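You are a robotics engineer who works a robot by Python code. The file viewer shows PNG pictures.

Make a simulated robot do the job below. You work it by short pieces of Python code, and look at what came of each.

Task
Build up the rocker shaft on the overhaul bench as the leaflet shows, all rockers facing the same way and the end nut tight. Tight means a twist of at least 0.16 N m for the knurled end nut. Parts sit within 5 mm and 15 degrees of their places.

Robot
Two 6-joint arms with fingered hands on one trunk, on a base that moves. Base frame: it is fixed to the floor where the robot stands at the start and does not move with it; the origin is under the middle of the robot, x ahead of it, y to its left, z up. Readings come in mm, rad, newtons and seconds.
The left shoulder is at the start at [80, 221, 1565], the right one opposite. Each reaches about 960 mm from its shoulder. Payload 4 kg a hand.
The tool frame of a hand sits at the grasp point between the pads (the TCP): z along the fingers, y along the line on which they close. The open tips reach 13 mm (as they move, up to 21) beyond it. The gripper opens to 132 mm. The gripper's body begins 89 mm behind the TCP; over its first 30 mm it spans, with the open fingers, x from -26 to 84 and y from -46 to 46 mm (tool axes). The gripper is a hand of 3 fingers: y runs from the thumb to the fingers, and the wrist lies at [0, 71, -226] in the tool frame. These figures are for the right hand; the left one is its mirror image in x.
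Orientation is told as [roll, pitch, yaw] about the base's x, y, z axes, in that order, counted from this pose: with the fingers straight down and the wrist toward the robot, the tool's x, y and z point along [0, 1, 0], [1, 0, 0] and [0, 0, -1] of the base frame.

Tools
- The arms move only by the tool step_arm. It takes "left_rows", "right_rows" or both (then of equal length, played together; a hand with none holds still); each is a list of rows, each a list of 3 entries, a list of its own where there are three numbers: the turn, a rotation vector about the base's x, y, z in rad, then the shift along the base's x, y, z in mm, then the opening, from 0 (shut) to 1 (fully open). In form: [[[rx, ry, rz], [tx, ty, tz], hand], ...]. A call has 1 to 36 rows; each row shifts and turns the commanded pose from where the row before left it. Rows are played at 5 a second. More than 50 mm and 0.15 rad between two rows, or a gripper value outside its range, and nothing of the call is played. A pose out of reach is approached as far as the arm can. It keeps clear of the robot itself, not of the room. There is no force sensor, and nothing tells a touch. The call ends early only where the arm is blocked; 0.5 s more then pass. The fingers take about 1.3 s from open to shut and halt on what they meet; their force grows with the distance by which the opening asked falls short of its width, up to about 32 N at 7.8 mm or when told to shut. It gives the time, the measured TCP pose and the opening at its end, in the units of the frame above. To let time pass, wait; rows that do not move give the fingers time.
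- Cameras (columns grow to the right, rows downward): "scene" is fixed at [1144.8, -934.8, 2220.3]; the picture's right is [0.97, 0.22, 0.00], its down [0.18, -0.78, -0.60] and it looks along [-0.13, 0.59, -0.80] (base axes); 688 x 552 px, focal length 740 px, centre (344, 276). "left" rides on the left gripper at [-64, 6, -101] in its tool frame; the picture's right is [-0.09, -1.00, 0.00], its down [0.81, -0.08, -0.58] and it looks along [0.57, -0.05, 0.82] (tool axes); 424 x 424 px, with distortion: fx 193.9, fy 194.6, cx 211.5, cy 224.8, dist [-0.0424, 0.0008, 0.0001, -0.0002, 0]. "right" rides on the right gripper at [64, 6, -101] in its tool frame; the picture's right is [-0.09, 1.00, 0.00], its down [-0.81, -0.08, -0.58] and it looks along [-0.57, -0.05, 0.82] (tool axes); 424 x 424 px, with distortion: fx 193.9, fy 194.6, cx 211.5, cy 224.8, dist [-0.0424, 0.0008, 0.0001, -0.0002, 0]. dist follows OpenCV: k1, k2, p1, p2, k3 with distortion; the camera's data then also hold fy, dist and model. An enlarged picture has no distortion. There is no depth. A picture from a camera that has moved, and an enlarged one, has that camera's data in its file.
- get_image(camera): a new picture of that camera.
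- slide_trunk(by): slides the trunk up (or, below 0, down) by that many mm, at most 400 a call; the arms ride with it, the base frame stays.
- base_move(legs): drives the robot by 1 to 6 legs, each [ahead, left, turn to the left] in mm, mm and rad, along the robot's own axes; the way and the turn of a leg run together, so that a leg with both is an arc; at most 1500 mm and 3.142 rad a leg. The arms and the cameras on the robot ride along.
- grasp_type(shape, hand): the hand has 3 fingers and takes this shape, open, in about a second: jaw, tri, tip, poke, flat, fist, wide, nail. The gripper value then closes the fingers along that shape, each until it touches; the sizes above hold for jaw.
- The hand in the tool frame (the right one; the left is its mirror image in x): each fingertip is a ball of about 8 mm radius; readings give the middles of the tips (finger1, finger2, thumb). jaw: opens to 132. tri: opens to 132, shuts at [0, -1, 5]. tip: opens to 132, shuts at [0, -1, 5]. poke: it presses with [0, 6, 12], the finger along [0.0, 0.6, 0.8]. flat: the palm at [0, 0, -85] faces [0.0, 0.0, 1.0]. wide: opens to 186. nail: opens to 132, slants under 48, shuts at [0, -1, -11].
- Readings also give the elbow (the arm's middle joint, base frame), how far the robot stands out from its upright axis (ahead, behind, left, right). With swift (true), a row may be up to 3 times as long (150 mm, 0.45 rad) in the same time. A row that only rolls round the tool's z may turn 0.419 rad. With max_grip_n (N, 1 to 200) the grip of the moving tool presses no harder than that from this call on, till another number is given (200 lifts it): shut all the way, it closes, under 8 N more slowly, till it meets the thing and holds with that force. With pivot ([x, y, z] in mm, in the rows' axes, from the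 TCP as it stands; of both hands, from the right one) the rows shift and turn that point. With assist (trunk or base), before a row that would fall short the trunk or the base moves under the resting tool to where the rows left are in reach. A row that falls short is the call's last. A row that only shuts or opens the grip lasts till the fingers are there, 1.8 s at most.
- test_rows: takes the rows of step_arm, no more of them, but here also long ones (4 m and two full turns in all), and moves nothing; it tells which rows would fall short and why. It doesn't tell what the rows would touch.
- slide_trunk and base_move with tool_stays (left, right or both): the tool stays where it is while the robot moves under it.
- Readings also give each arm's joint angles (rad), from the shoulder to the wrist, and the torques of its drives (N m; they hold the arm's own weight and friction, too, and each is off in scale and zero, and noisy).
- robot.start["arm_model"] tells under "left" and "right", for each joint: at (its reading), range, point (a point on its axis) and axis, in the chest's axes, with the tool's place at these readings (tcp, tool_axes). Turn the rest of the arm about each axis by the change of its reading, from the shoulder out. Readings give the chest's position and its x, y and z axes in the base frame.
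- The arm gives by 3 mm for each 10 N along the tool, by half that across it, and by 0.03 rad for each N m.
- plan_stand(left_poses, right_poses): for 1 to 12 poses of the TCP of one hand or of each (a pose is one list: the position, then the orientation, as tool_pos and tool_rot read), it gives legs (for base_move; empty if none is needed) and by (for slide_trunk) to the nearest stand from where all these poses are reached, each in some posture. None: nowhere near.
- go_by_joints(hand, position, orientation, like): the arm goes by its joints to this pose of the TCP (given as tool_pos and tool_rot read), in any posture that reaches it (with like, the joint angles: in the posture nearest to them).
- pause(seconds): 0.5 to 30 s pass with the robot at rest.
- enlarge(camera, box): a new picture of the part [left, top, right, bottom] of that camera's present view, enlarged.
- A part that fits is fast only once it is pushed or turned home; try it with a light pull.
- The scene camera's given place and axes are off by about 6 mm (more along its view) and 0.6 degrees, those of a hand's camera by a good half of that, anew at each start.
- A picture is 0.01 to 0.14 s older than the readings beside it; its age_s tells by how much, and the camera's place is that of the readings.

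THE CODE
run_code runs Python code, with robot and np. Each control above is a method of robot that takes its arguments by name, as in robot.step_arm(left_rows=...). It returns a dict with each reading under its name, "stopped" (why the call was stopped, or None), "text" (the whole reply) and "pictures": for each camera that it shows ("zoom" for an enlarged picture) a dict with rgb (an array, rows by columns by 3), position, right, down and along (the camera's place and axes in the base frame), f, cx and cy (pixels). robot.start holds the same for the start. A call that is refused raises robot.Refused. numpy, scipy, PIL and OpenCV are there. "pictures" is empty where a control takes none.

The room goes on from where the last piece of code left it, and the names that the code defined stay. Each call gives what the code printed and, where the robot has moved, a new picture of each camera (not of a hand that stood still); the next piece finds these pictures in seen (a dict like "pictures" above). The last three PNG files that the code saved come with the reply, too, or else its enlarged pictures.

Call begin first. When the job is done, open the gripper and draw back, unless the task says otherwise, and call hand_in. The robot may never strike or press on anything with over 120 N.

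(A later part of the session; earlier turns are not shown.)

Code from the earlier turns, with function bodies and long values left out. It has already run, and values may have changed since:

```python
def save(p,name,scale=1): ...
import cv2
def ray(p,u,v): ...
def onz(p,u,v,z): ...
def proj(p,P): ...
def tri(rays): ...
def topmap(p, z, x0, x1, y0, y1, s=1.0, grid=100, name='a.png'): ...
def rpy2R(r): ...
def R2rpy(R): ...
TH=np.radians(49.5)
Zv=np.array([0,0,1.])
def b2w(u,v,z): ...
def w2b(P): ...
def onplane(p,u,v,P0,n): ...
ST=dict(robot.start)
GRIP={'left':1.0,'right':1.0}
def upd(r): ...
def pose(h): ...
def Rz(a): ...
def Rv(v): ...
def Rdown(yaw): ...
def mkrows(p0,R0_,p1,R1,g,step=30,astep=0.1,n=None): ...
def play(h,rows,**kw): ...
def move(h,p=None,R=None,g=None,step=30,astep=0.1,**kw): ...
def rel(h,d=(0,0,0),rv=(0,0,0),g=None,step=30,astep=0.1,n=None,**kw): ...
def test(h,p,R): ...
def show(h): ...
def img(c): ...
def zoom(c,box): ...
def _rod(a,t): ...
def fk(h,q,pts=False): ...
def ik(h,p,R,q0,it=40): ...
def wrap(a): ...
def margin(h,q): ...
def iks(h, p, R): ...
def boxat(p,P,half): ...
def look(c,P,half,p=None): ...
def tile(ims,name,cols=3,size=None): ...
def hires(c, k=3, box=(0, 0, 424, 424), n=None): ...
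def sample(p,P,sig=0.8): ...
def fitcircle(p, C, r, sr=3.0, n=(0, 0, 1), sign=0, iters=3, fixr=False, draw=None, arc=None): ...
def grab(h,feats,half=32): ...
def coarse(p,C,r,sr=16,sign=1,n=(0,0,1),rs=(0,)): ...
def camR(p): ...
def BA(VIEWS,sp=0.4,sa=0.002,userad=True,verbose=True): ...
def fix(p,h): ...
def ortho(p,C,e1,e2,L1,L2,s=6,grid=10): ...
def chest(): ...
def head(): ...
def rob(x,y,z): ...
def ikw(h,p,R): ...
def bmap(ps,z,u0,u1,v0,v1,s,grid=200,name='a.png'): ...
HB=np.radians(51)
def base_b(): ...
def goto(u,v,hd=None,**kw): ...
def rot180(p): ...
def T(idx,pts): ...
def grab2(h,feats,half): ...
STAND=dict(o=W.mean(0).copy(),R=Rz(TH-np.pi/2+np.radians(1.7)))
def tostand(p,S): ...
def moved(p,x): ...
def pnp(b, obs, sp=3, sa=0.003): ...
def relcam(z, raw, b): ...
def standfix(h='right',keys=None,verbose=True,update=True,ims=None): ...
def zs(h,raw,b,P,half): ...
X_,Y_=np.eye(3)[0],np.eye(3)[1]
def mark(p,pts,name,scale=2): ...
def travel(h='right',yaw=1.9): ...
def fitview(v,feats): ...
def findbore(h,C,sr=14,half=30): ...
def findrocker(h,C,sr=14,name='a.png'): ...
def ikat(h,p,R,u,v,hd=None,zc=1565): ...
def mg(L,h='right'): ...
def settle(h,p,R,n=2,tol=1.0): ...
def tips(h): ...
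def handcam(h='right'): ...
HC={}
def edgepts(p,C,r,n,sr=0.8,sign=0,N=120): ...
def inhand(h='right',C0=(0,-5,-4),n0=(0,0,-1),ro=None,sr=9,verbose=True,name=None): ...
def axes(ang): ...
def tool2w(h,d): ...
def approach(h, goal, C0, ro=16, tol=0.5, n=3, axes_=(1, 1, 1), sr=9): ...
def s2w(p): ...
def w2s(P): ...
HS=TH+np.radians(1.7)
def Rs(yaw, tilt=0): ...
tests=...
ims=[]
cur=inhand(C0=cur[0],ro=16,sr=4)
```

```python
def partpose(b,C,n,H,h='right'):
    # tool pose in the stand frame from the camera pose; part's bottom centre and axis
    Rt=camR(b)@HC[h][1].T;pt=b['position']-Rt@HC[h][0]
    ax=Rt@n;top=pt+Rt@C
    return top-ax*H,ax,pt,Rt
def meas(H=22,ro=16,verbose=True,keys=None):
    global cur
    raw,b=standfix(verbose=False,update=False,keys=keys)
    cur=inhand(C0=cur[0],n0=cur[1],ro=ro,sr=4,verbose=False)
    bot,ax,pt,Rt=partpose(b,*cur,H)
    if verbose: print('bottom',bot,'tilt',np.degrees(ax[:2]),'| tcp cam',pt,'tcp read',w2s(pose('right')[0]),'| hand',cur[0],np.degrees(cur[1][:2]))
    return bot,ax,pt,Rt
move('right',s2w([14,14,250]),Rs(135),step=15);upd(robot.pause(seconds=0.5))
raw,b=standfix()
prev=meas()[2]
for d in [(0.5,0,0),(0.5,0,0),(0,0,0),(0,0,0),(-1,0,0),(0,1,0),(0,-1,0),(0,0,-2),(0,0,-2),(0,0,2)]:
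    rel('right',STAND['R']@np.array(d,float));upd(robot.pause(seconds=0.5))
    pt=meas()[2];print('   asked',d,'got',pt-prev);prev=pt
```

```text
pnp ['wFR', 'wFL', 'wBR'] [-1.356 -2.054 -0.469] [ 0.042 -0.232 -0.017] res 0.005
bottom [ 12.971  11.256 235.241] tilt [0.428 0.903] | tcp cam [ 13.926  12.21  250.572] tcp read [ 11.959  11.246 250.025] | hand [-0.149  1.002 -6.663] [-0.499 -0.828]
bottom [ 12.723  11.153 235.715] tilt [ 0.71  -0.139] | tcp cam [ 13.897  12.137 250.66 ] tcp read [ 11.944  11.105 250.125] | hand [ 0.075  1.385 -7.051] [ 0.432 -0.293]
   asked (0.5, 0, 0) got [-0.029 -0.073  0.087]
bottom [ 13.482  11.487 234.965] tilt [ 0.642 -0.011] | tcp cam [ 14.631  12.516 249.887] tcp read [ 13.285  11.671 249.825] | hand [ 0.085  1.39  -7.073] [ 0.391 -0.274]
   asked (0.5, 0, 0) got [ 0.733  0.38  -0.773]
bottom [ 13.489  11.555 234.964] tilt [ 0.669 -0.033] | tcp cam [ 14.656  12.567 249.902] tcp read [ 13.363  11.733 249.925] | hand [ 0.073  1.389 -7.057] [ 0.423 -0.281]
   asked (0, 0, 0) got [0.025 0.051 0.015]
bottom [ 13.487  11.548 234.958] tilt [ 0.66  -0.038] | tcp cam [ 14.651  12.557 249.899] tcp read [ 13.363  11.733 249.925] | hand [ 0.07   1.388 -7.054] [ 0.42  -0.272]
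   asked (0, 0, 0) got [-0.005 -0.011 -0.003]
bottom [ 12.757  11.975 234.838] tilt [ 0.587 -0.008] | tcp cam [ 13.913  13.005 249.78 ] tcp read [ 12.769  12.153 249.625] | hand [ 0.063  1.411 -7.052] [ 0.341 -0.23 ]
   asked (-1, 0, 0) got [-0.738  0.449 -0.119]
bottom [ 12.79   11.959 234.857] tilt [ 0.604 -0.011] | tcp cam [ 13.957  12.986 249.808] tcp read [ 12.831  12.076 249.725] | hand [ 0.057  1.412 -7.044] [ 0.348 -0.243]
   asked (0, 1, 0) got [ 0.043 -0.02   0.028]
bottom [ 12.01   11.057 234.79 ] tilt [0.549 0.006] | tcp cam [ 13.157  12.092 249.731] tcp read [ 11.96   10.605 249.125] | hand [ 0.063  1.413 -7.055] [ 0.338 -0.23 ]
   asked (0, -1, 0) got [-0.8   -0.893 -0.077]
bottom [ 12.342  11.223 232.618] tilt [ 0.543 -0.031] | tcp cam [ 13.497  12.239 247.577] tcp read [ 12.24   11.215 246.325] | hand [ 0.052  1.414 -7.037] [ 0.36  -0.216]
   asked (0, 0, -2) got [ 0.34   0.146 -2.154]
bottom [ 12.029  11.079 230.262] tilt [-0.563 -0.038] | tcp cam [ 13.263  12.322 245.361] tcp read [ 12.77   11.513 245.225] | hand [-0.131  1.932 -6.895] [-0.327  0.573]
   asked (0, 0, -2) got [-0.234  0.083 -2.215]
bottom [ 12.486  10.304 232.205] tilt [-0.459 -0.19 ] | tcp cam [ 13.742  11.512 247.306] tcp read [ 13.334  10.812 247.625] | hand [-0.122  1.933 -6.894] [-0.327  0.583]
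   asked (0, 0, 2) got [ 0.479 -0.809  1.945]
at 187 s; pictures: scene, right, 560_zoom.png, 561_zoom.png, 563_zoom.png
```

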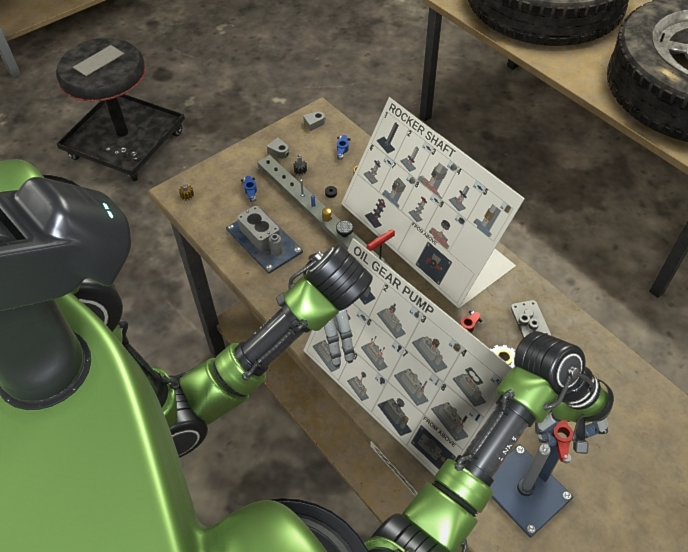

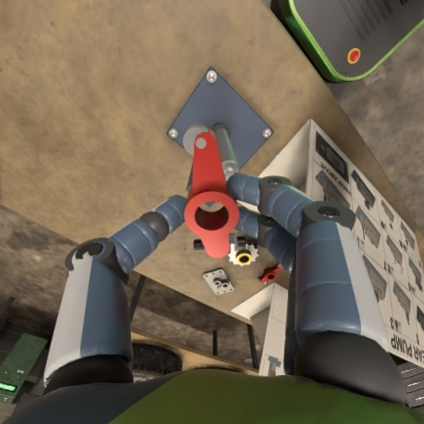

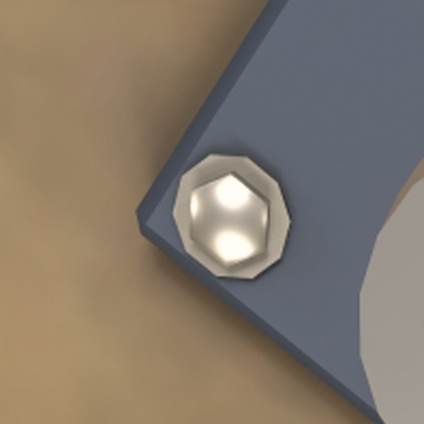

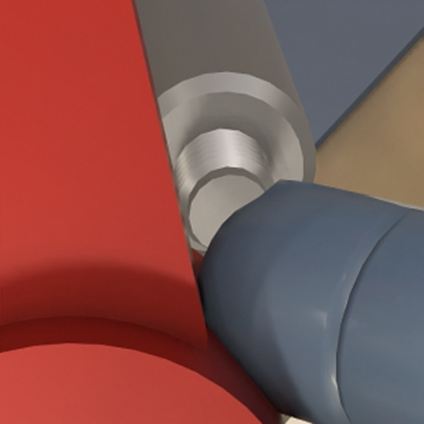

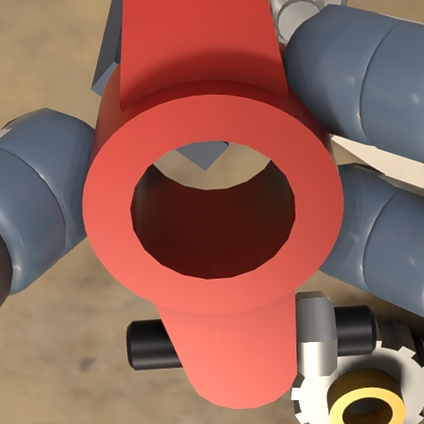

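```python
def servo(zb,H=22,ro=16,tol=0.45,atol=0.5,n=5,xy=(0,0),keys=None,step=6):
    for i in range(n):
        bot,ax,pt,Rt=meas(H,ro,keys=keys)
        d=np.r_[xy,zb]-bot;rv=np.cross(ax,Zv)
        if np.linalg.norm(d[:2])<tol and abs(d[2])<1.0 and np.degrees(np.linalg.norm(rv))<atol: return bot,ax,pt,Rt
        if np.degrees(np.linalg.norm(rv))<atol*0.7: rv=rv*0
        d=d-np.cross(rv,bot-pt)
        if abs(d[2])<0.6: d[2]=0
        if np.linalg.norm(d[:2])>2.5 and d[2]<-3:
            rel('right',STAND['R']@(d*[1,1,0]),STAND['R']@rv,step=step);d=d*[0,0,1];rv=rv*0
        rel('right',STAND['R']@d,STAND['R']@rv,step=step);upd(robot.pause(seconds=0.5))
    return meas(H,ro,keys=keys)
WK=['wFR','wFL','wBR','wBL']
servo(200,tol=0.9,n=3,keys=WK)
bot,ax,pt,Rt=servo(185.5,tol=0.9,n=2,keys=WK)
raw,b=standfix(keys=WK,update=False)
z=zs('right',raw,b,[0,0,198],20)
i1=ortho(z,np.array([0,0,193.05]),X_,Y_,14,14,16,2)
tile([i1,z,look('scene',s2w([0,0,190])+STAND.get('sc',0),60)],'a.png',3,448)
```

```text
bottom [ 12.493  10.307 232.21 ] tilt [-0.463 -0.193] | tcp cam [ 13.746  11.515 247.31 ] tcp read [ 13.334  10.812 247.625] | hand [-0.122  1.933 -6.895] [-0.328  0.589]
bottom [  0.993   0.514 199.574] tilt [-0.458 -0.169] | tcp cam [  2.263   1.725 214.687] tcp read [  0.645   1.379 214.925] | hand [-0.134  1.947 -6.88 ] [-0.324  0.627]
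bottom [ -0.028   0.354 199.566] tilt [0.238 0.049] | tcp cam [  1.423   1.633 214.648] tcp read [  0.662   0.879 214.825] | hand [-0.131  1.954 -6.889] [-0.367  0.64 ]
bottom [ -0.029   0.36  199.559] tilt [0.233 0.041] | tcp cam [  1.423   1.634 214.645] tcp read [  0.662   0.879 214.825] | hand [-0.134  1.955 -6.884] [-0.364  0.649]
bottom [ -1.014  -0.552 185.583] tilt [0.198 0.062] | tcp cam [  0.453   0.698 200.718] tcp read [  0.118  -0.2   199.325] | hand [-0.168  1.95  -6.836] [-0.33   0.647]
bottom [  0.483  -0.596 185.423] tilt [0.233 0.071] | tcp cam [  1.962   0.652 200.566] tcp read [  2.165  -0.991 201.125] | hand [-0.173  1.947 -6.828] [-0.334  0.629]
pnp ['wFR', 'wFL', 'wBR'] [1.525 1.641 1.552] [ 1.473 -1.322 -1.593] res 0.02
at 194 s; pictures: scene, right, a.png
```

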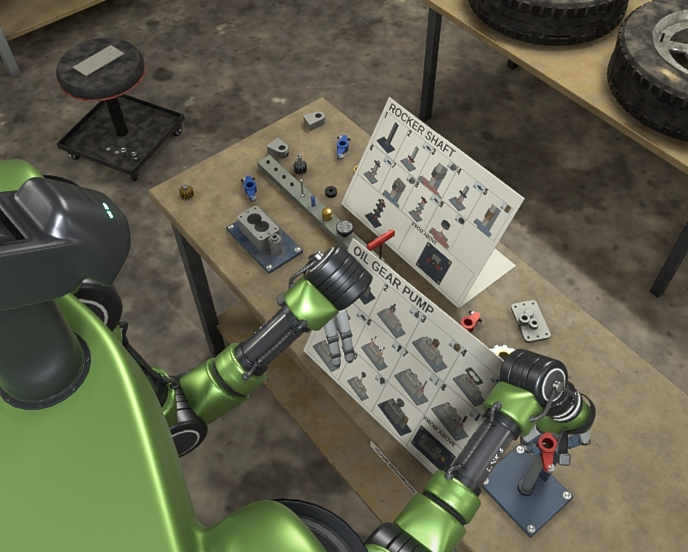

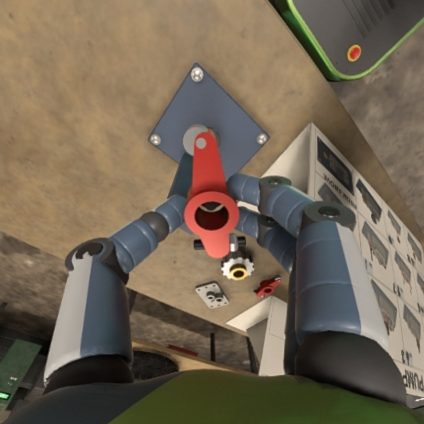

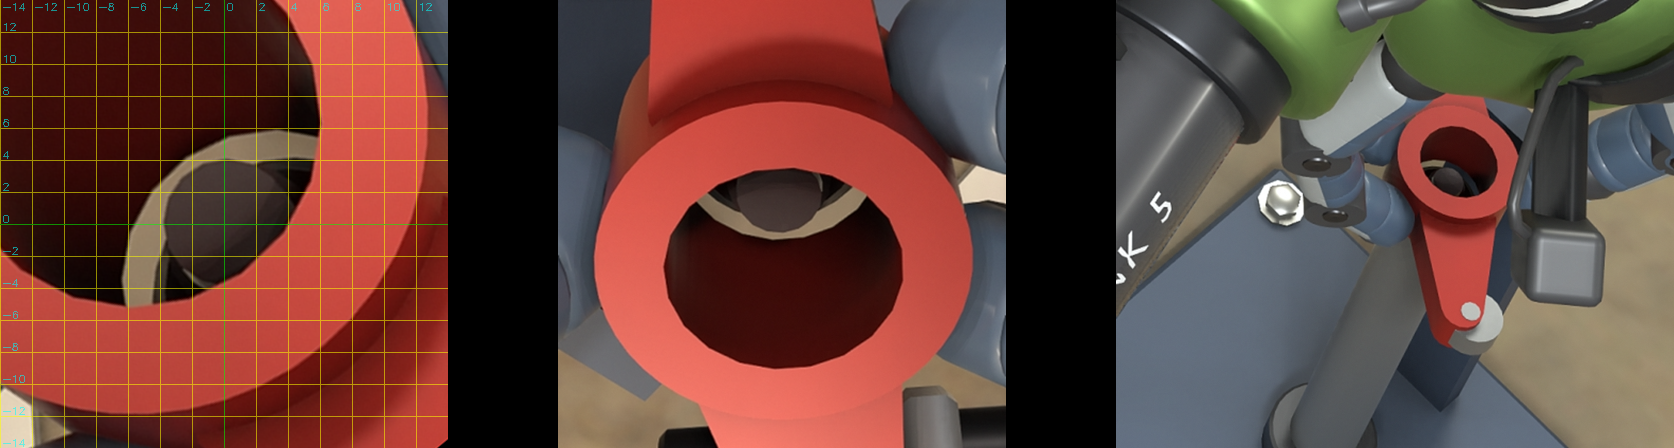

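```python
def down(dz,dxy=(0,0),step=2,H=22,ro=16):
    rel('right',STAND['R']@np.array([dxy[0],dxy[1],-dz],float),step=step);upd(robot.pause(seconds=0.5))
    return meas(H,ro,keys=WK)
r1=down(2.5,(-0.3,0.7))
r1=down(3)
r1=down(4)
print(ST['right_opening'],ST['right_fingertips'])
```

```text
bottom [ -0.618   1.086 183.653] tilt [0.166 0.141] | tcp cam [  0.841   2.351 198.798] tcp read [  0.379   1.55  198.425] | hand [-0.179  1.944 -6.826] [-0.383  0.631]
bottom [  0.217   1.368 180.756] tilt [0.217 0.106] | tcp cam [  1.709   2.628 195.887] tcp read [  1.033   2.333 195.825] | hand [-0.194  1.96  -6.84 ] [-0.413  0.622]
bottom [ -0.178   0.504 176.254] tilt [0.034 0.342] | tcp cam [  1.237   1.817 191.48 ] tcp read [  0.787   0.723 189.925] | hand [-0.2    1.923 -6.746] [-0.6    0.551]
24.6 [[11.4, 20.9, 4.6], [-12.2, 20.3, 5.5], [0.0, -20.0, 4.2]]
at 198 s; pictures: scene, right, 648_zoom.png, 649_zoom.png, 651_zoom.png
```

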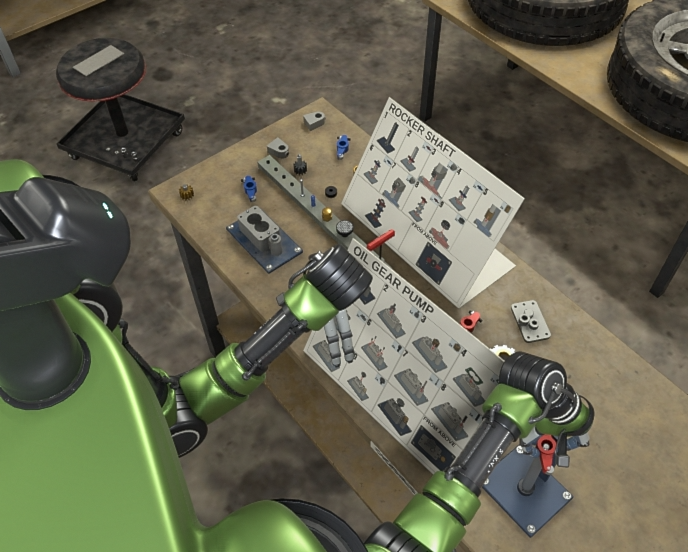

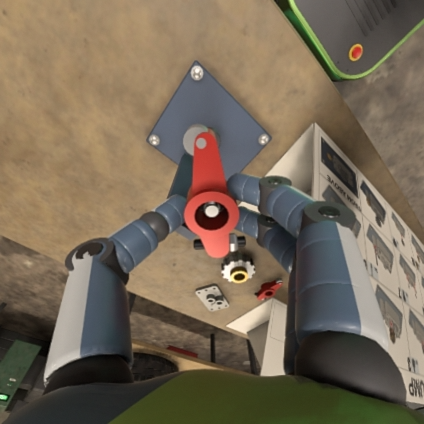

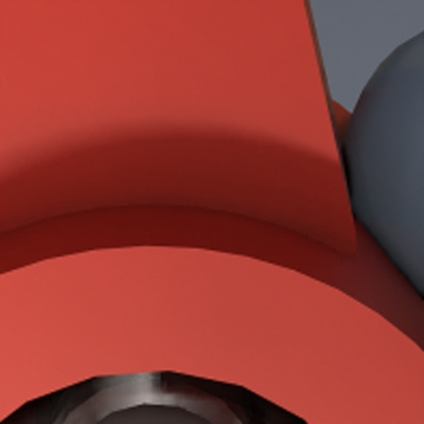

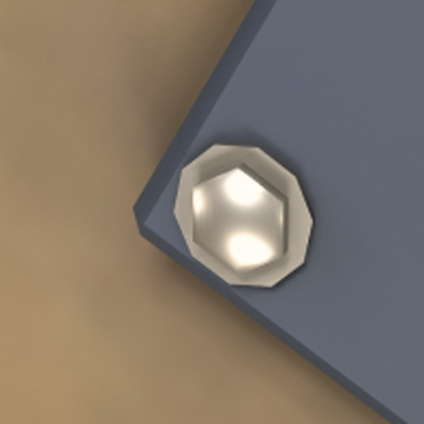

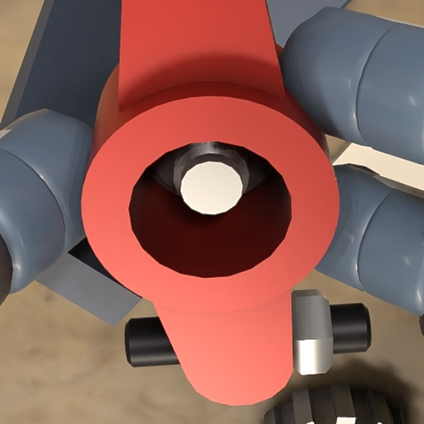

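```python
WK=['wFR','wFL','wBR','wBL','stud']
r1=down(8,(0.2,-0.3),step=3)
r1=down(10,step=3)
r1=down(12,step=3)
print(ST['right_opening'],ST['right_fingertips'],w2s(tips('right')))
save(zoom('scene',[490,400,610,510]),'a.png',1.3)
```

```text
bottom [ -0.28    0.063 167.31 ] tilt [0.11 0.14] | tcp cam [  1.122   1.278 182.549] tcp read [  0.35    0.629 182.525] | hand [-0.195  1.876 -6.735] [-0.48   0.618]
bottom [  0.144  -0.626 159.399] tilt [ 0.297 -0.219] | tcp cam [  1.287   0.776 173.897] tcp read [  1.022   0.271 172.825] | hand [ 0.263  1.879 -7.479] [-0.091  0.722]
bottom [ -1.103  -4.846 145.13 ] tilt [6.105 3.216] | tcp cam [  1.696   0.92  161.903] tcp read [  1.99    0.664 162.225] | hand [ 2.844  3.594 -5.04 ] [ 1.608 -5.815]
24.5 [[11.4, 20.9, 4.6], [-12.2, 20.3, 5.5], [0.0, -20.0, 4.2]] [[ -4.774 -22.197 157.804]
 [-21.074  -5.109 157.132]
 [ 16.04   14.812 157.745]]
at 203 s; pictures: scene, right, a.png
```

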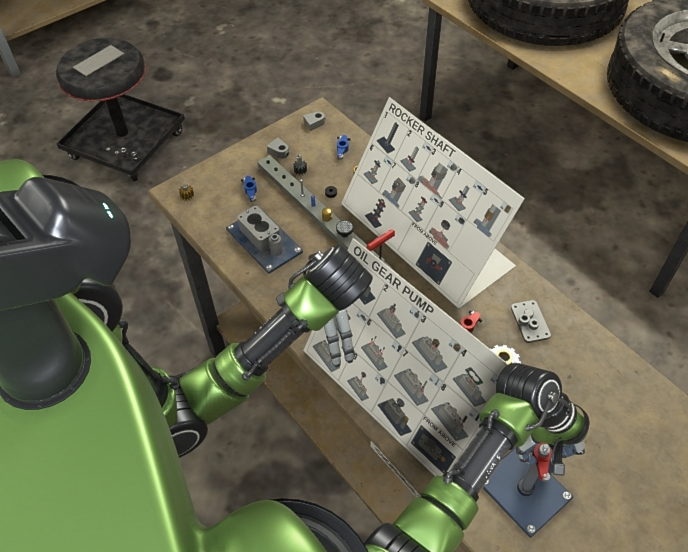

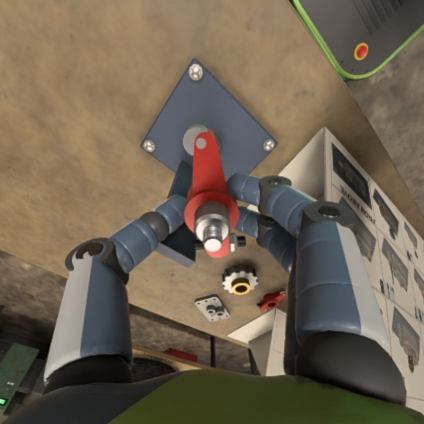

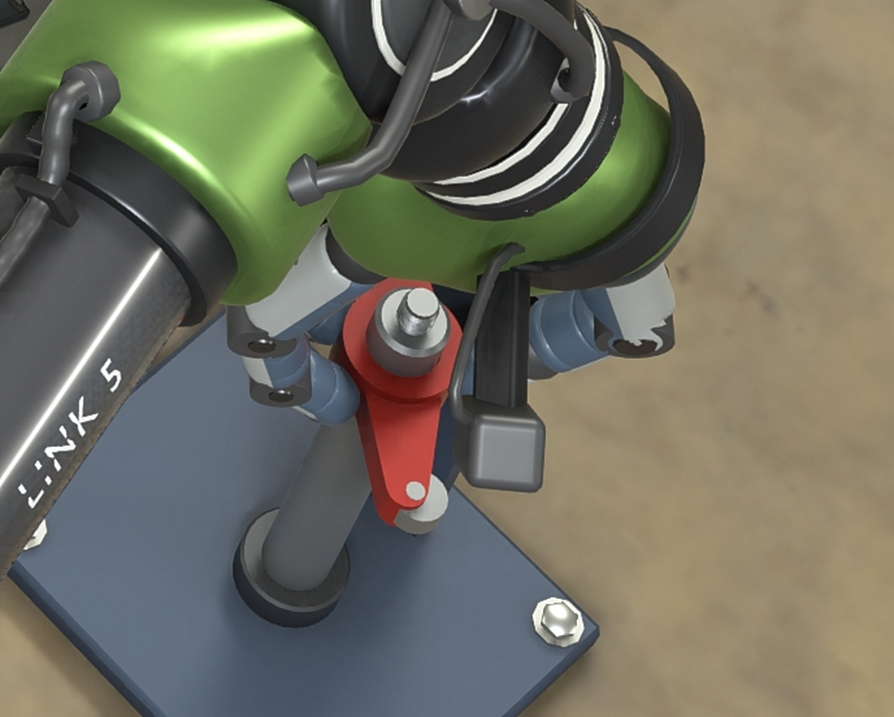

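```python
def tcpcam(h='right',keys=None,verbose=False):
    raw,b=standfix(h,verbose=verbose,update=False,keys=keys)
    if b is None: b=tostand(fix(raw,h),STAND)
    Rt=camR(b)@HC[h][1].T;return raw,b,b['position']-Rt@HC[h][0],Rt
def pinfind(h,raw,b,yaw,ztop,sr=8,ret=False):
    P=np.array([39.9*np.cos(np.radians(yaw+2)),39.9*np.sin(np.radians(yaw+2)),ztop-4])
    z=zs(h,raw,b,P,sr+10)
    s=6.;a=np.arange(-sr-5,sr+5,1/s);A,B=np.meshgrid(a,a)
    I=sample(z,P+A[...,None]*X_+B[...,None]*Y_);S=((I.max(-1)-I.min(-1))/(I.max(-1)+1)).astype(np.float32)
    k=np.arange(-24,25)/s;d=np.hypot(*np.meshgrid(k,k));K=((d>2.9)&(d<3.6)).astype(np.float32);K/=K.sum();K-=(d<2.1)/(d<2.1).sum()
    Rr=cv2.filter2D(S,-1,K.astype(np.float32));Rr[np.hypot(A,B)>sr]=-9;i=np.unravel_index(Rr.argmax(),Rr.shape)
    C,r,rms,fr=fitcircle(z,P+A[i]*X_+B[i]*Y_,2.45,0.8)
    o=b['position'];D=C-o;t=np.roots([D[:2]@D[:2],2*o[:2]@D[:2],o[:2]@o[:2]-39.9**2])
    t=t[np.argmin(abs(t-1))].real;Q=o+t*D
    print('pin: yaw %.1f top z %.1f | at given z: yaw %.1f r %.1f | size %.2f fit %.2f'%(np.degrees(np.arctan2(Q[1],Q[0]))-2,Q[2]+4,np.degrees(np.arctan2(C[1],C[0]))-2,np.hypot(*C[:2]),r*t,fr))
    return np.degrees(np.arctan2(C[1],C[0]))-2,Q[2]+4
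GP=np.array([0,1.9,4.5])   # grip centre in the tool frame
def lean(deg,astep=0.035):
    p,R=pose('right');ax=R[:,1].copy();ax[2]=0;ax/=np.linalg.norm(ax)
    rel('right',rv=-ax*np.radians(deg),astep=astep,pivot=list(map(float,R@GP)));upd(robot.pause(seconds=0.5))
    return state()
def state():
    raw,b,pt,Rt=tcpcam();g=pt+Rt@GP
    print('grip centre',g,'read',w2s(pose('right')[0]+pose('right')[1]@GP),'lean %.1f'%np.degrees(np.arccos(-Rt[2,2])),'y axis',Rt[:,1],'open',ST['right_opening'],ST['right_fingertips'])
    return raw,b,g,Rt
rel('right',g=0,max_grip_n=11,n=2)
raw,b,g,Rt=state();pinfind('right',raw,b,-45,g[2]+11.5)
raw,b,g,Rt=lean(12);pinfind('right',raw,b,-45,g[2]+11.5)
save(zoom('right',[130,110,300,280]),'a.png',2)
```

```text
grip centre [  0.292  -0.435 157.434] read [  0.572  -0.694 157.752] lean 0.9 y axis [-0.707 -0.707  0.014] open 24.6 [[11.4, 20.9, 4.6], [-12.2, 20.3, 5.5], [0.0, -20.0, 4.2]]
pin: yaw -44.8 top z 167.2 | at given z: yaw -44.9 r 40.3 | size 2.49 fit 1.00
grip centre [ -0.127  -0.578 157.202] read [ -0.466  -1.161 157.552] lean 12.2 y axis [-0.705 -0.709  0.015] open 24.0 [[11.6, 19.1, 4.2], [-12.2, 20.3, 5.5], [0.4, -22.0, 3.3]]
pin: yaw -44.6 top z 166.3 | at given z: yaw -44.9 r 41.1 | size 2.48 fit 1.00
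at 206 s; pictures: scene, right, a.png
```

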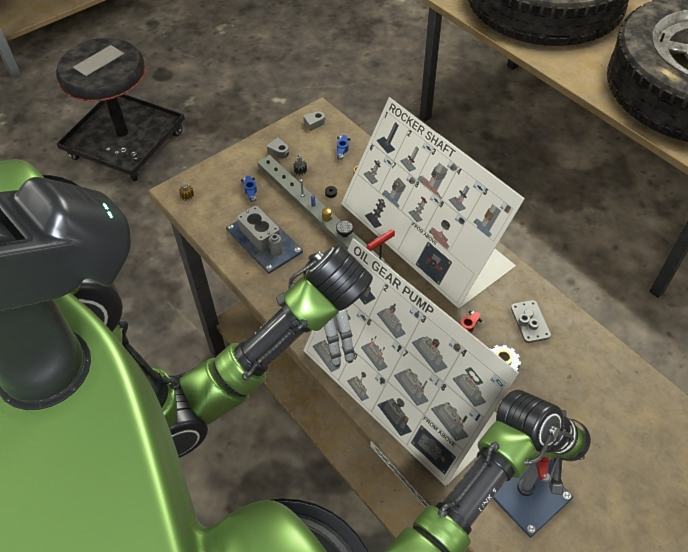

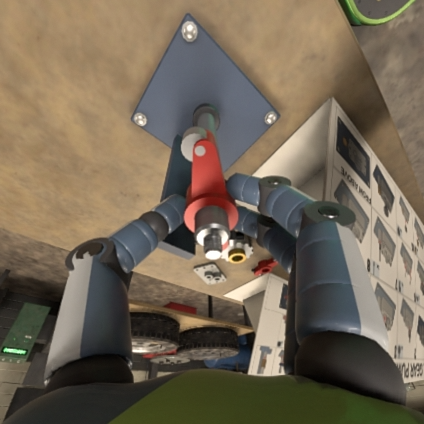

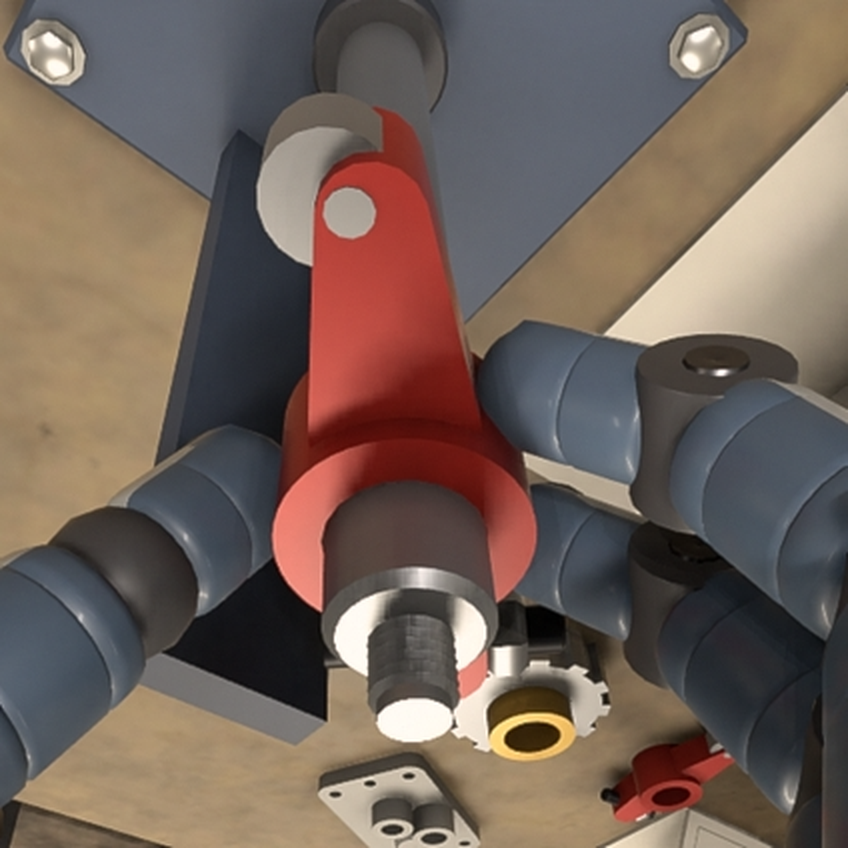

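```python
def RsL(yaw,tilt=0):
    R=Rdown(HS+np.radians(yaw));return R@Rv([0,np.radians(tilt),0])
PL=b2w(965,-10,1050);RL=RsL(-132,35)
print(w2b(PL+RL@[0,71,-226]),w2b(PL+RL@[-64,6,-101]),[ (np.round(q,2),round(margin('left',q),2)) for q in ikw('left',PL,RL)])
show('left');print(ST['right_elbow'],w2b(np.array(ST['right_elbow'])))
print(test('left',PL,RL))
```

```text
[ 935.307 -154.785 1235.128] [ 898.198  -98.046 1096.025] [(array([-0.6 , -0.33,  0.  ,  2.11, -0.68, -1.2 , -1.4 ]), np.float64(0.45)), (array([-0.6 , -0.33,  0.  ,  2.11,  2.46,  1.2 ,  1.74]), np.float64(0.4))]
left w [ 948.4 -248.1 1130.2] b [ 778.073    4.232 1130.2  ] rpy [0.001, -0.001, -1.012] open 131.8 q [-0.171, 0.03, 0.0, 2.154, -0.747, -1.939, -2.087] chest [839.1, -738.7, 1565.7]
[1121.0, -709.4, 1211.5] [1208.91  -234.448 1211.5  ]
every row is in reach
left fingertips at the last pose, as now bent (base frame): [[1087.0, -454.0, 1039.0], [1106.0, -451.0, 1052.0], [1072.0, -306.0, 1046.0]]
at 206 s; pictures: scene
```

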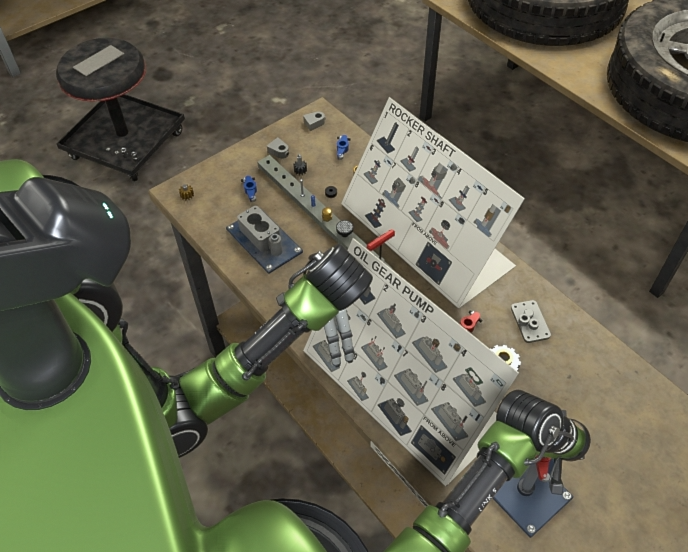

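```python
move('left',PL,RL,step=20,astep=0.06)
raw,b,g,Rt=lean(11);pinfind('right',raw,b,-45,g[2]+10.5)
raw,b,g,Rt=lean(11);pinfind('right',raw,b,-45,g[2]+10.5)
save(look('left',s2w([20,-20,190]),130),'a.png',2)
save(zoom('right',[130,130,300,300]),'b.png',1.5)
```

```text
grip centre [  0.441  -0.253 156.65 ] read [ -0.279  -0.749 156.412] lean 22.9 y axis [-0.702 -0.712  0.015] open 24.0 [[12.6, 19.6, 5.0], [-11.9, 21.1, 4.8], [0.9, -20.0, 3.9]]
pin: yaw -44.3 top z 166.0 | at given z: yaw -44.5 r 40.8 | size 2.49 fit 1.00
grip centre [  0.722  -0.673 156.592] read [ -0.697  -1.62  157.136] lean 34.4 y axis [-0.702 -0.712  0.013] open 24.6 [[12.6, 19.6, 5.0], [-11.9, 21.1, 4.8], [0.9, -20.5, 3.5]]
pin: yaw -44.0 top z 165.6 | at given z: yaw -44.5 r 42.1 | size 2.54 fit 1.00
at 213 s; pictures: scene, right, left, a.png, b.png
```

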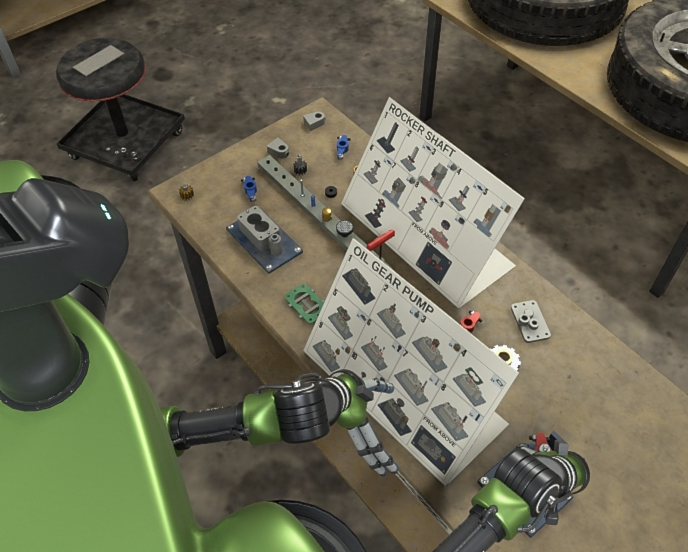

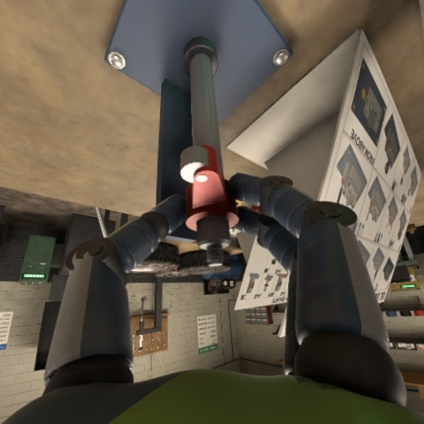

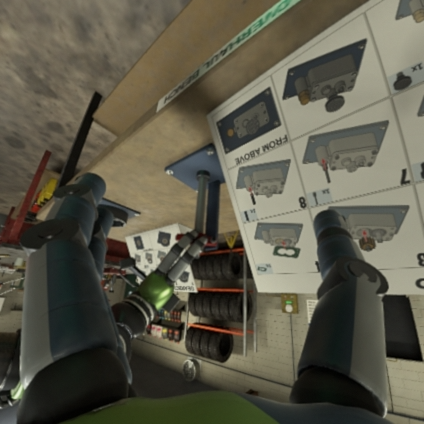

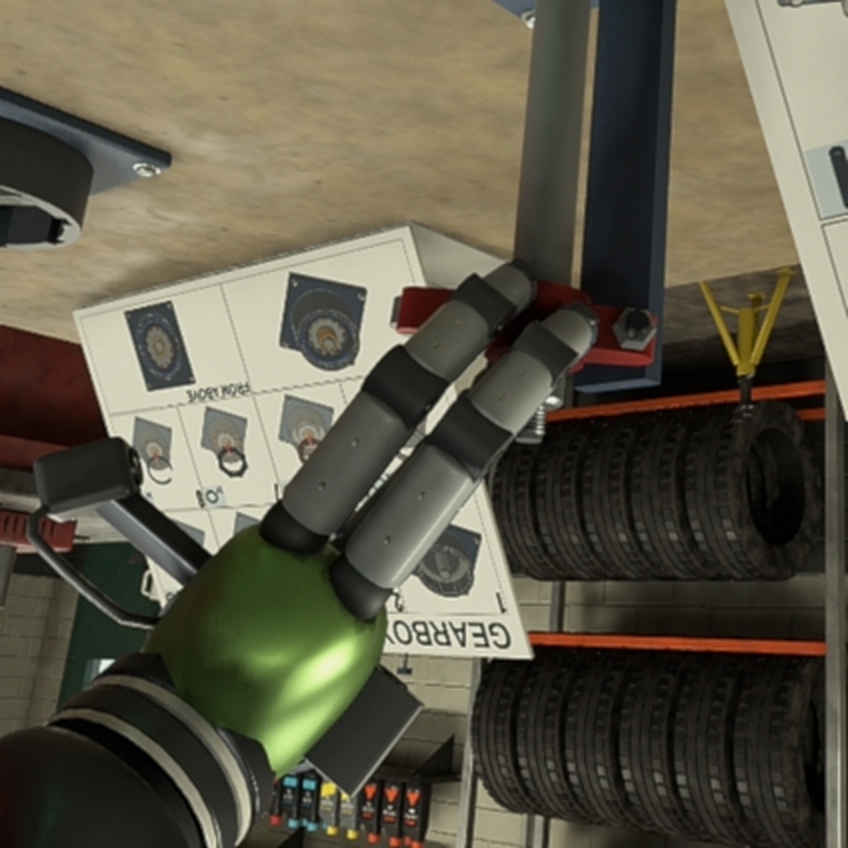

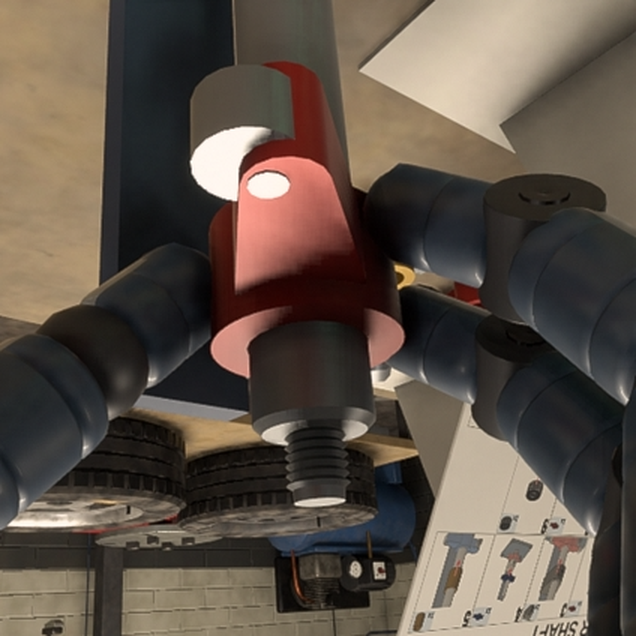

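```python
def slide(dz,g,off=9.5,yaw=-45,step=5):
    c=np.clip(-g[:2]*0.7,-1.2,1.2)
    rel('right',STAND['R']@np.array([c[0],c[1],-dz]),step=step);upd(robot.pause(seconds=0.5))
    raw,b,g,Rt=state();y,zt=pinfind('right',raw,b,yaw,g[2]+off);return g,zt
for dz in(30,40,40):
    g,zt=slide(dz,g)
    if abs(zt-g[2]-9)>3: print('slip');break
save(look('left',s2w([10,-10,110]),130),'a.png',2)
```

```text
grip centre [  0.884  -0.401 127.321] read [ -1.214  -1.144 126.936] lean 34.5 y axis [-0.702 -0.712  0.013] open 25.0 [[12.6, 19.6, 5.0], [-11.9, 21.1, 4.8], [0.0, -18.9, 4.2]]
pin: yaw -43.9 top z 136.8 | at given z: yaw -43.9 r 39.9 | size 2.54 fit 1.00
grip centre [ 0.752  0.196 87.16 ] read [ 1.219  0.299 86.536] lean 34.4 y axis [-0.701 -0.713  0.014] open 25.3 [[11.5, 20.3, 5.6], [-11.9, 21.1, 4.8], [0.0, -18.9, 4.2]]
pin: yaw -43.9 top z 97.0 | at given z: yaw -43.8 r 39.3 | size 2.54 fit 1.00
too few {}
grip centre [-1.45  -1.523 47.693] read [-1.097 -1.933 47.245] lean 34.4 y axis [-0.701 -0.713  0.013] open 24.9 [[11.5, 20.3, 5.6], [-11.9, 21.1, 4.8], [-0.6, -20.6, 4.2]]
pin: yaw -47.1 top z 57.5 | at given z: yaw -47.0 r 39.4 | size 2.75 fit 0.79
at 221 s; pictures: scene, right, a.png
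```

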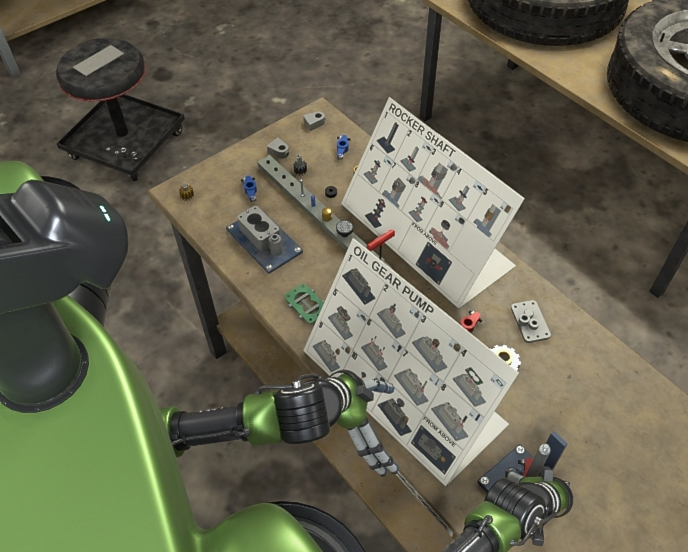

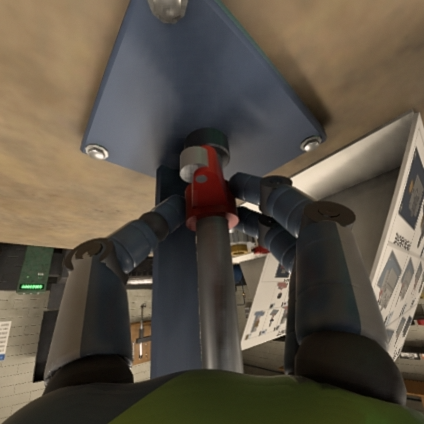

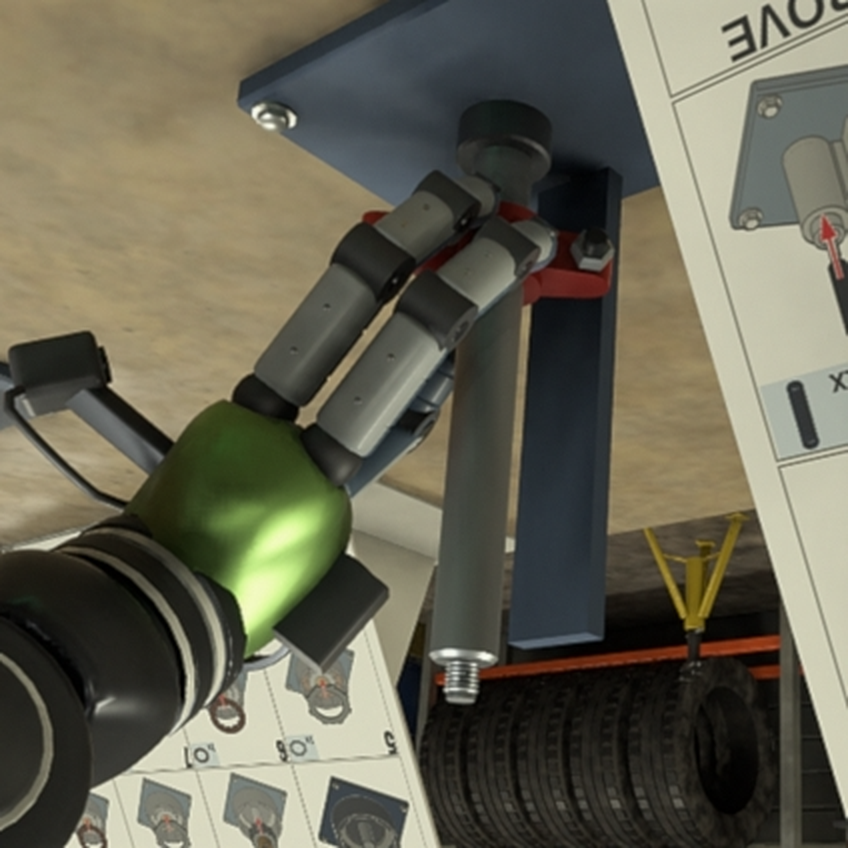

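```python
rel('right',[0,0,-18],step=4);rel('right',[0,0,-4.5],step=1.5);upd(robot.pause(seconds=0.5))
print(w2s(pose('right')[0]+pose('right')[1]@GP))
def fingers(op):
    # spheres of the right hand in the tool frame at an opening
    t=op/2+8;out=[]
    for x,s,j1,j2,bs in((12,1,t+13.5,47+(t-24)*0.5,22),(-12,1,t+13.5,47+(t-24)*0.5,22),(0,-1,t+12.5,49+(t-24)*0.55,20)):
        P=np.array([[x,s*t,5,8.3],[x,s*j1,-13.5,10],[x,s*j2,-45,11.5],[x,s*bs,-90,12]])
        for a,b_ in zip(P[:-1],P[1:]): out+=list(np.linspace(a,b_,7))
    return np.array(out)
BODY=np.array([[0,y,z,28] for y,z in((-18,-112),(0,-112),(18,-112),(0,-130),(25,-150))]+[[-45,0,-125,16],[64,6,-101,20],[45,6,-115,10],[0,35,-180,45],[0,71,-226,55]],float)
def boxd(P,lo,hi): return np.linalg.norm(np.maximum(np.maximum(np.array(lo)-P,P-np.array(hi)),0),axis=1)
def clear(ps,Rs_,op):
    S=np.r_[fingers(op),BODY];P=ps+S[:,:3]@Rs_.T
    post=(boxd(P,[-16,37.7,0],[16,46,166.3])-S[:,3]).min()
    shaft=(np.hypot(np.maximum(np.hypot(P[:,0],P[:,1])-10,0),np.maximum(P[:,2]-193,0))-S[:,3]).min()
    plate=(P[:,2]-S[:,3]).min()
    return round(post,1),round(shaft,1),round(plate,1)
def Rst(yaw,tilt=0): return STAND['R'].T@Rs(yaw,tilt)
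for yaw,out,op in[(135,0,26),(135,0,40),(145,0,40),(150,0,26),(155,0,26),(155,0,38),(135,25,40),(160,25,30),(180,22,25),(180,28,25),(180,28,36)]:
    R=Rst(yaw,34);a=np.radians(yaw-180);ps=np.array([out*np.cos(a),out*np.sin(a),25])-R@GP
    print(yaw,out,op,clear(ps,R,op),[ (np.round(q[4:],2).tolist(),round(margin('right',q),2)) for q in ikw('right',s2w(ps),STAND['R']@R)][:1])
save(look('left',s2w([0,-10,25]),70),'a.png',2)
```

```text
[-0.789 -1.183 26.034]
135 0 26 (np.float64(12.6), np.float64(3.1), np.float64(9.6)) [([-0.53, -0.4, -1.68], np.float64(0.99))]
135 0 40 (np.float64(8.8), np.float64(9.2), np.float64(9.6)) [([-0.53, -0.4, -1.68], np.float64(0.99))]
145 0 40 (np.float64(4.2), np.float64(9.2), np.float64(9.6)) [([-0.06, -0.32, -2.26], np.float64(0.74))]
150 0 26 (np.float64(5.5), np.float64(3.1), np.float64(9.6)) [([0.22, -0.32, -2.6], np.float64(0.4))]
155 0 26 (np.float64(2.7), np.float64(3.1), np.float64(9.6)) [([0.47, -0.35, -2.91], np.float64(0.09))]
155 0 38 (np.float64(-0.6), np.float64(8.6), np.float64(9.6)) [([0.47, -0.35, -2.91], np.float64(0.09))]
135 25 40 (np.float64(32.6), np.float64(11.7), np.float64(9.6)) [([-0.44, -0.4, -1.79], np.float64(1.07))]
160 25 30 (np.float64(19.4), np.float64(7.5), np.float64(9.6)) [([0.72, -0.43, 3.04], np.float64(-0.04))]
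180 22 25 (np.float64(5.0), np.float64(3.7), np.float64(9.6)) [([1.12, -0.63, 2.37], np.float64(0.47))]
180 28 25 (np.float64(9.9), np.float64(7.4), np.float64(9.6)) [([1.13, -0.64, 2.35], np.float64(0.46))]
180 28 36 (np.float64(6.9), np.float64(11.6), np.float64(9.6)) [([1.13, -0.64, 2.35], np.float64(0.46))]
at 224 s; pictures: scene, right, a.png
```

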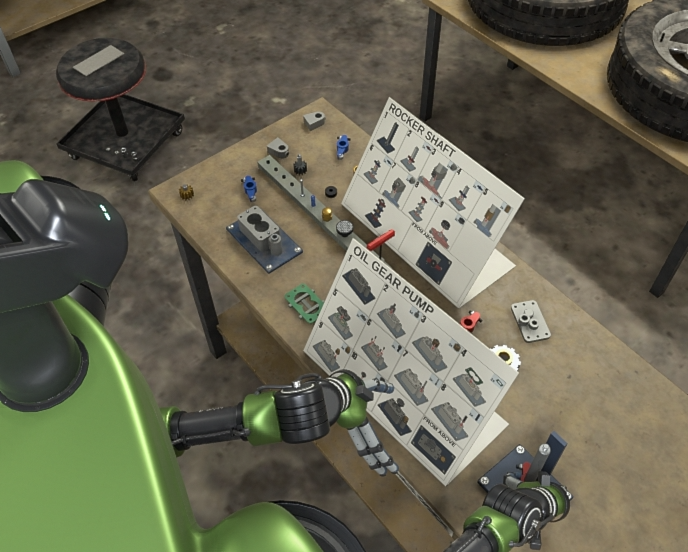

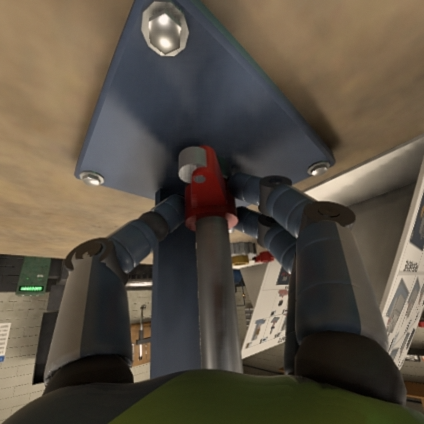

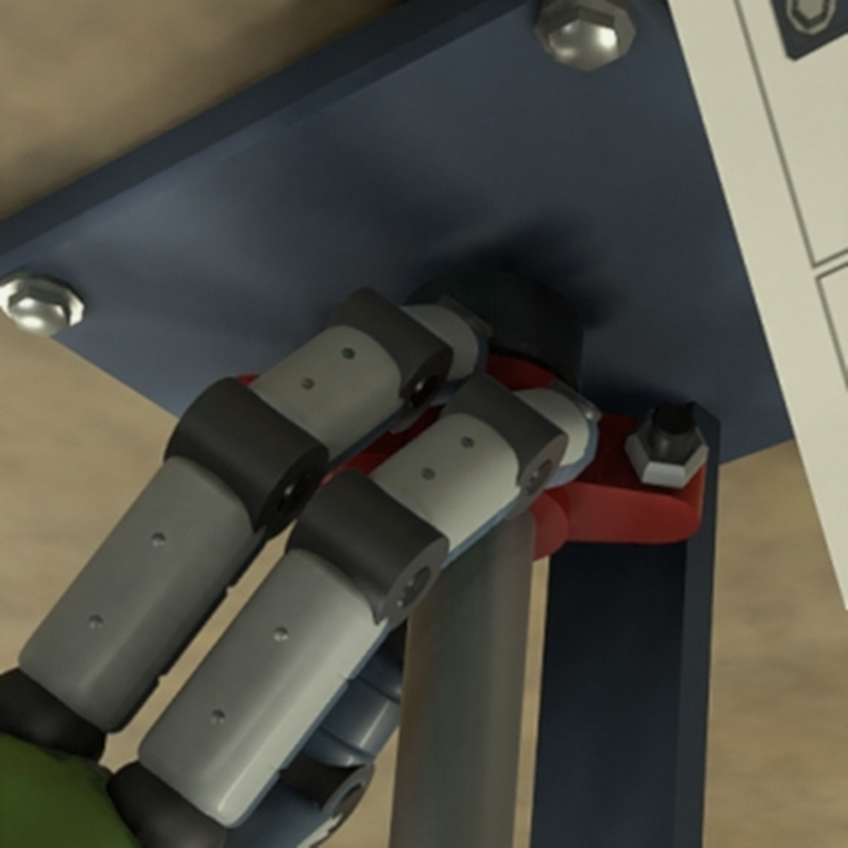

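```python
rel('right',[0,0,-1.2]);
rel('right',g=0.29);upd(robot.pause(seconds=0.5));print(ST['right_opening'])
rel('right',tool2w('right',[0,0,-50]),step=8)
rel('right',g=0.16)
def thumb_to(ps,step=8,R=None):
    # put the thumb tip's middle at ps (stand frame)
    p,Rc=pose('right');R=Rc if R is None else R
    t=(np.array([0,-(GRIP['right']*132/2+8.5),4.0]))
    move('right',s2w(ps)-R@t,R,step=step)
def pol(r,a,z): return np.array([r*np.cos(np.radians(a)),r*np.sin(np.radians(a)),z])
for a in(-85,-60,-26):
    R=Rst(135,34);print(a,clear(pol(35,a,25)-R@[0,-19,4],R,21))
thumb_to(pol(36,-85,62),R=Rs(135,34));upd(robot.pause(seconds=0.5))
raw,b,g,Rt=state();pinfind('right',raw,b,-45,34)
save(look('left',s2w([0,-10,25]),70),'a.png',2)
```

```text
37.7
-85 (np.float64(61.0), np.float64(16.3), np.float64(9.2))
-60 (np.float64(58.5), np.float64(16.3), np.float64(9.2))
-26 (np.float64(46.7), np.float64(16.0), np.float64(9.2))
too few {'wFR': array([ 59.19 , -50.926,   0.   ])}
grip centre [-11.38  -50.899  62.324] read [-11.316 -50.084  62.993] lean 33.9 y axis [-0.708 -0.706  0.004] open 22.7 [[11.5, 18.1, 5.0], [-11.8, 19.4, 5.2], [0.2, -19.6, 3.6]]
pin: yaw -45.9 top z 34.8 | at given z: yaw -45.2 r 39.0 | size 2.57 fit 1.00
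at 231 s; pictures: scene, right, a.png
```

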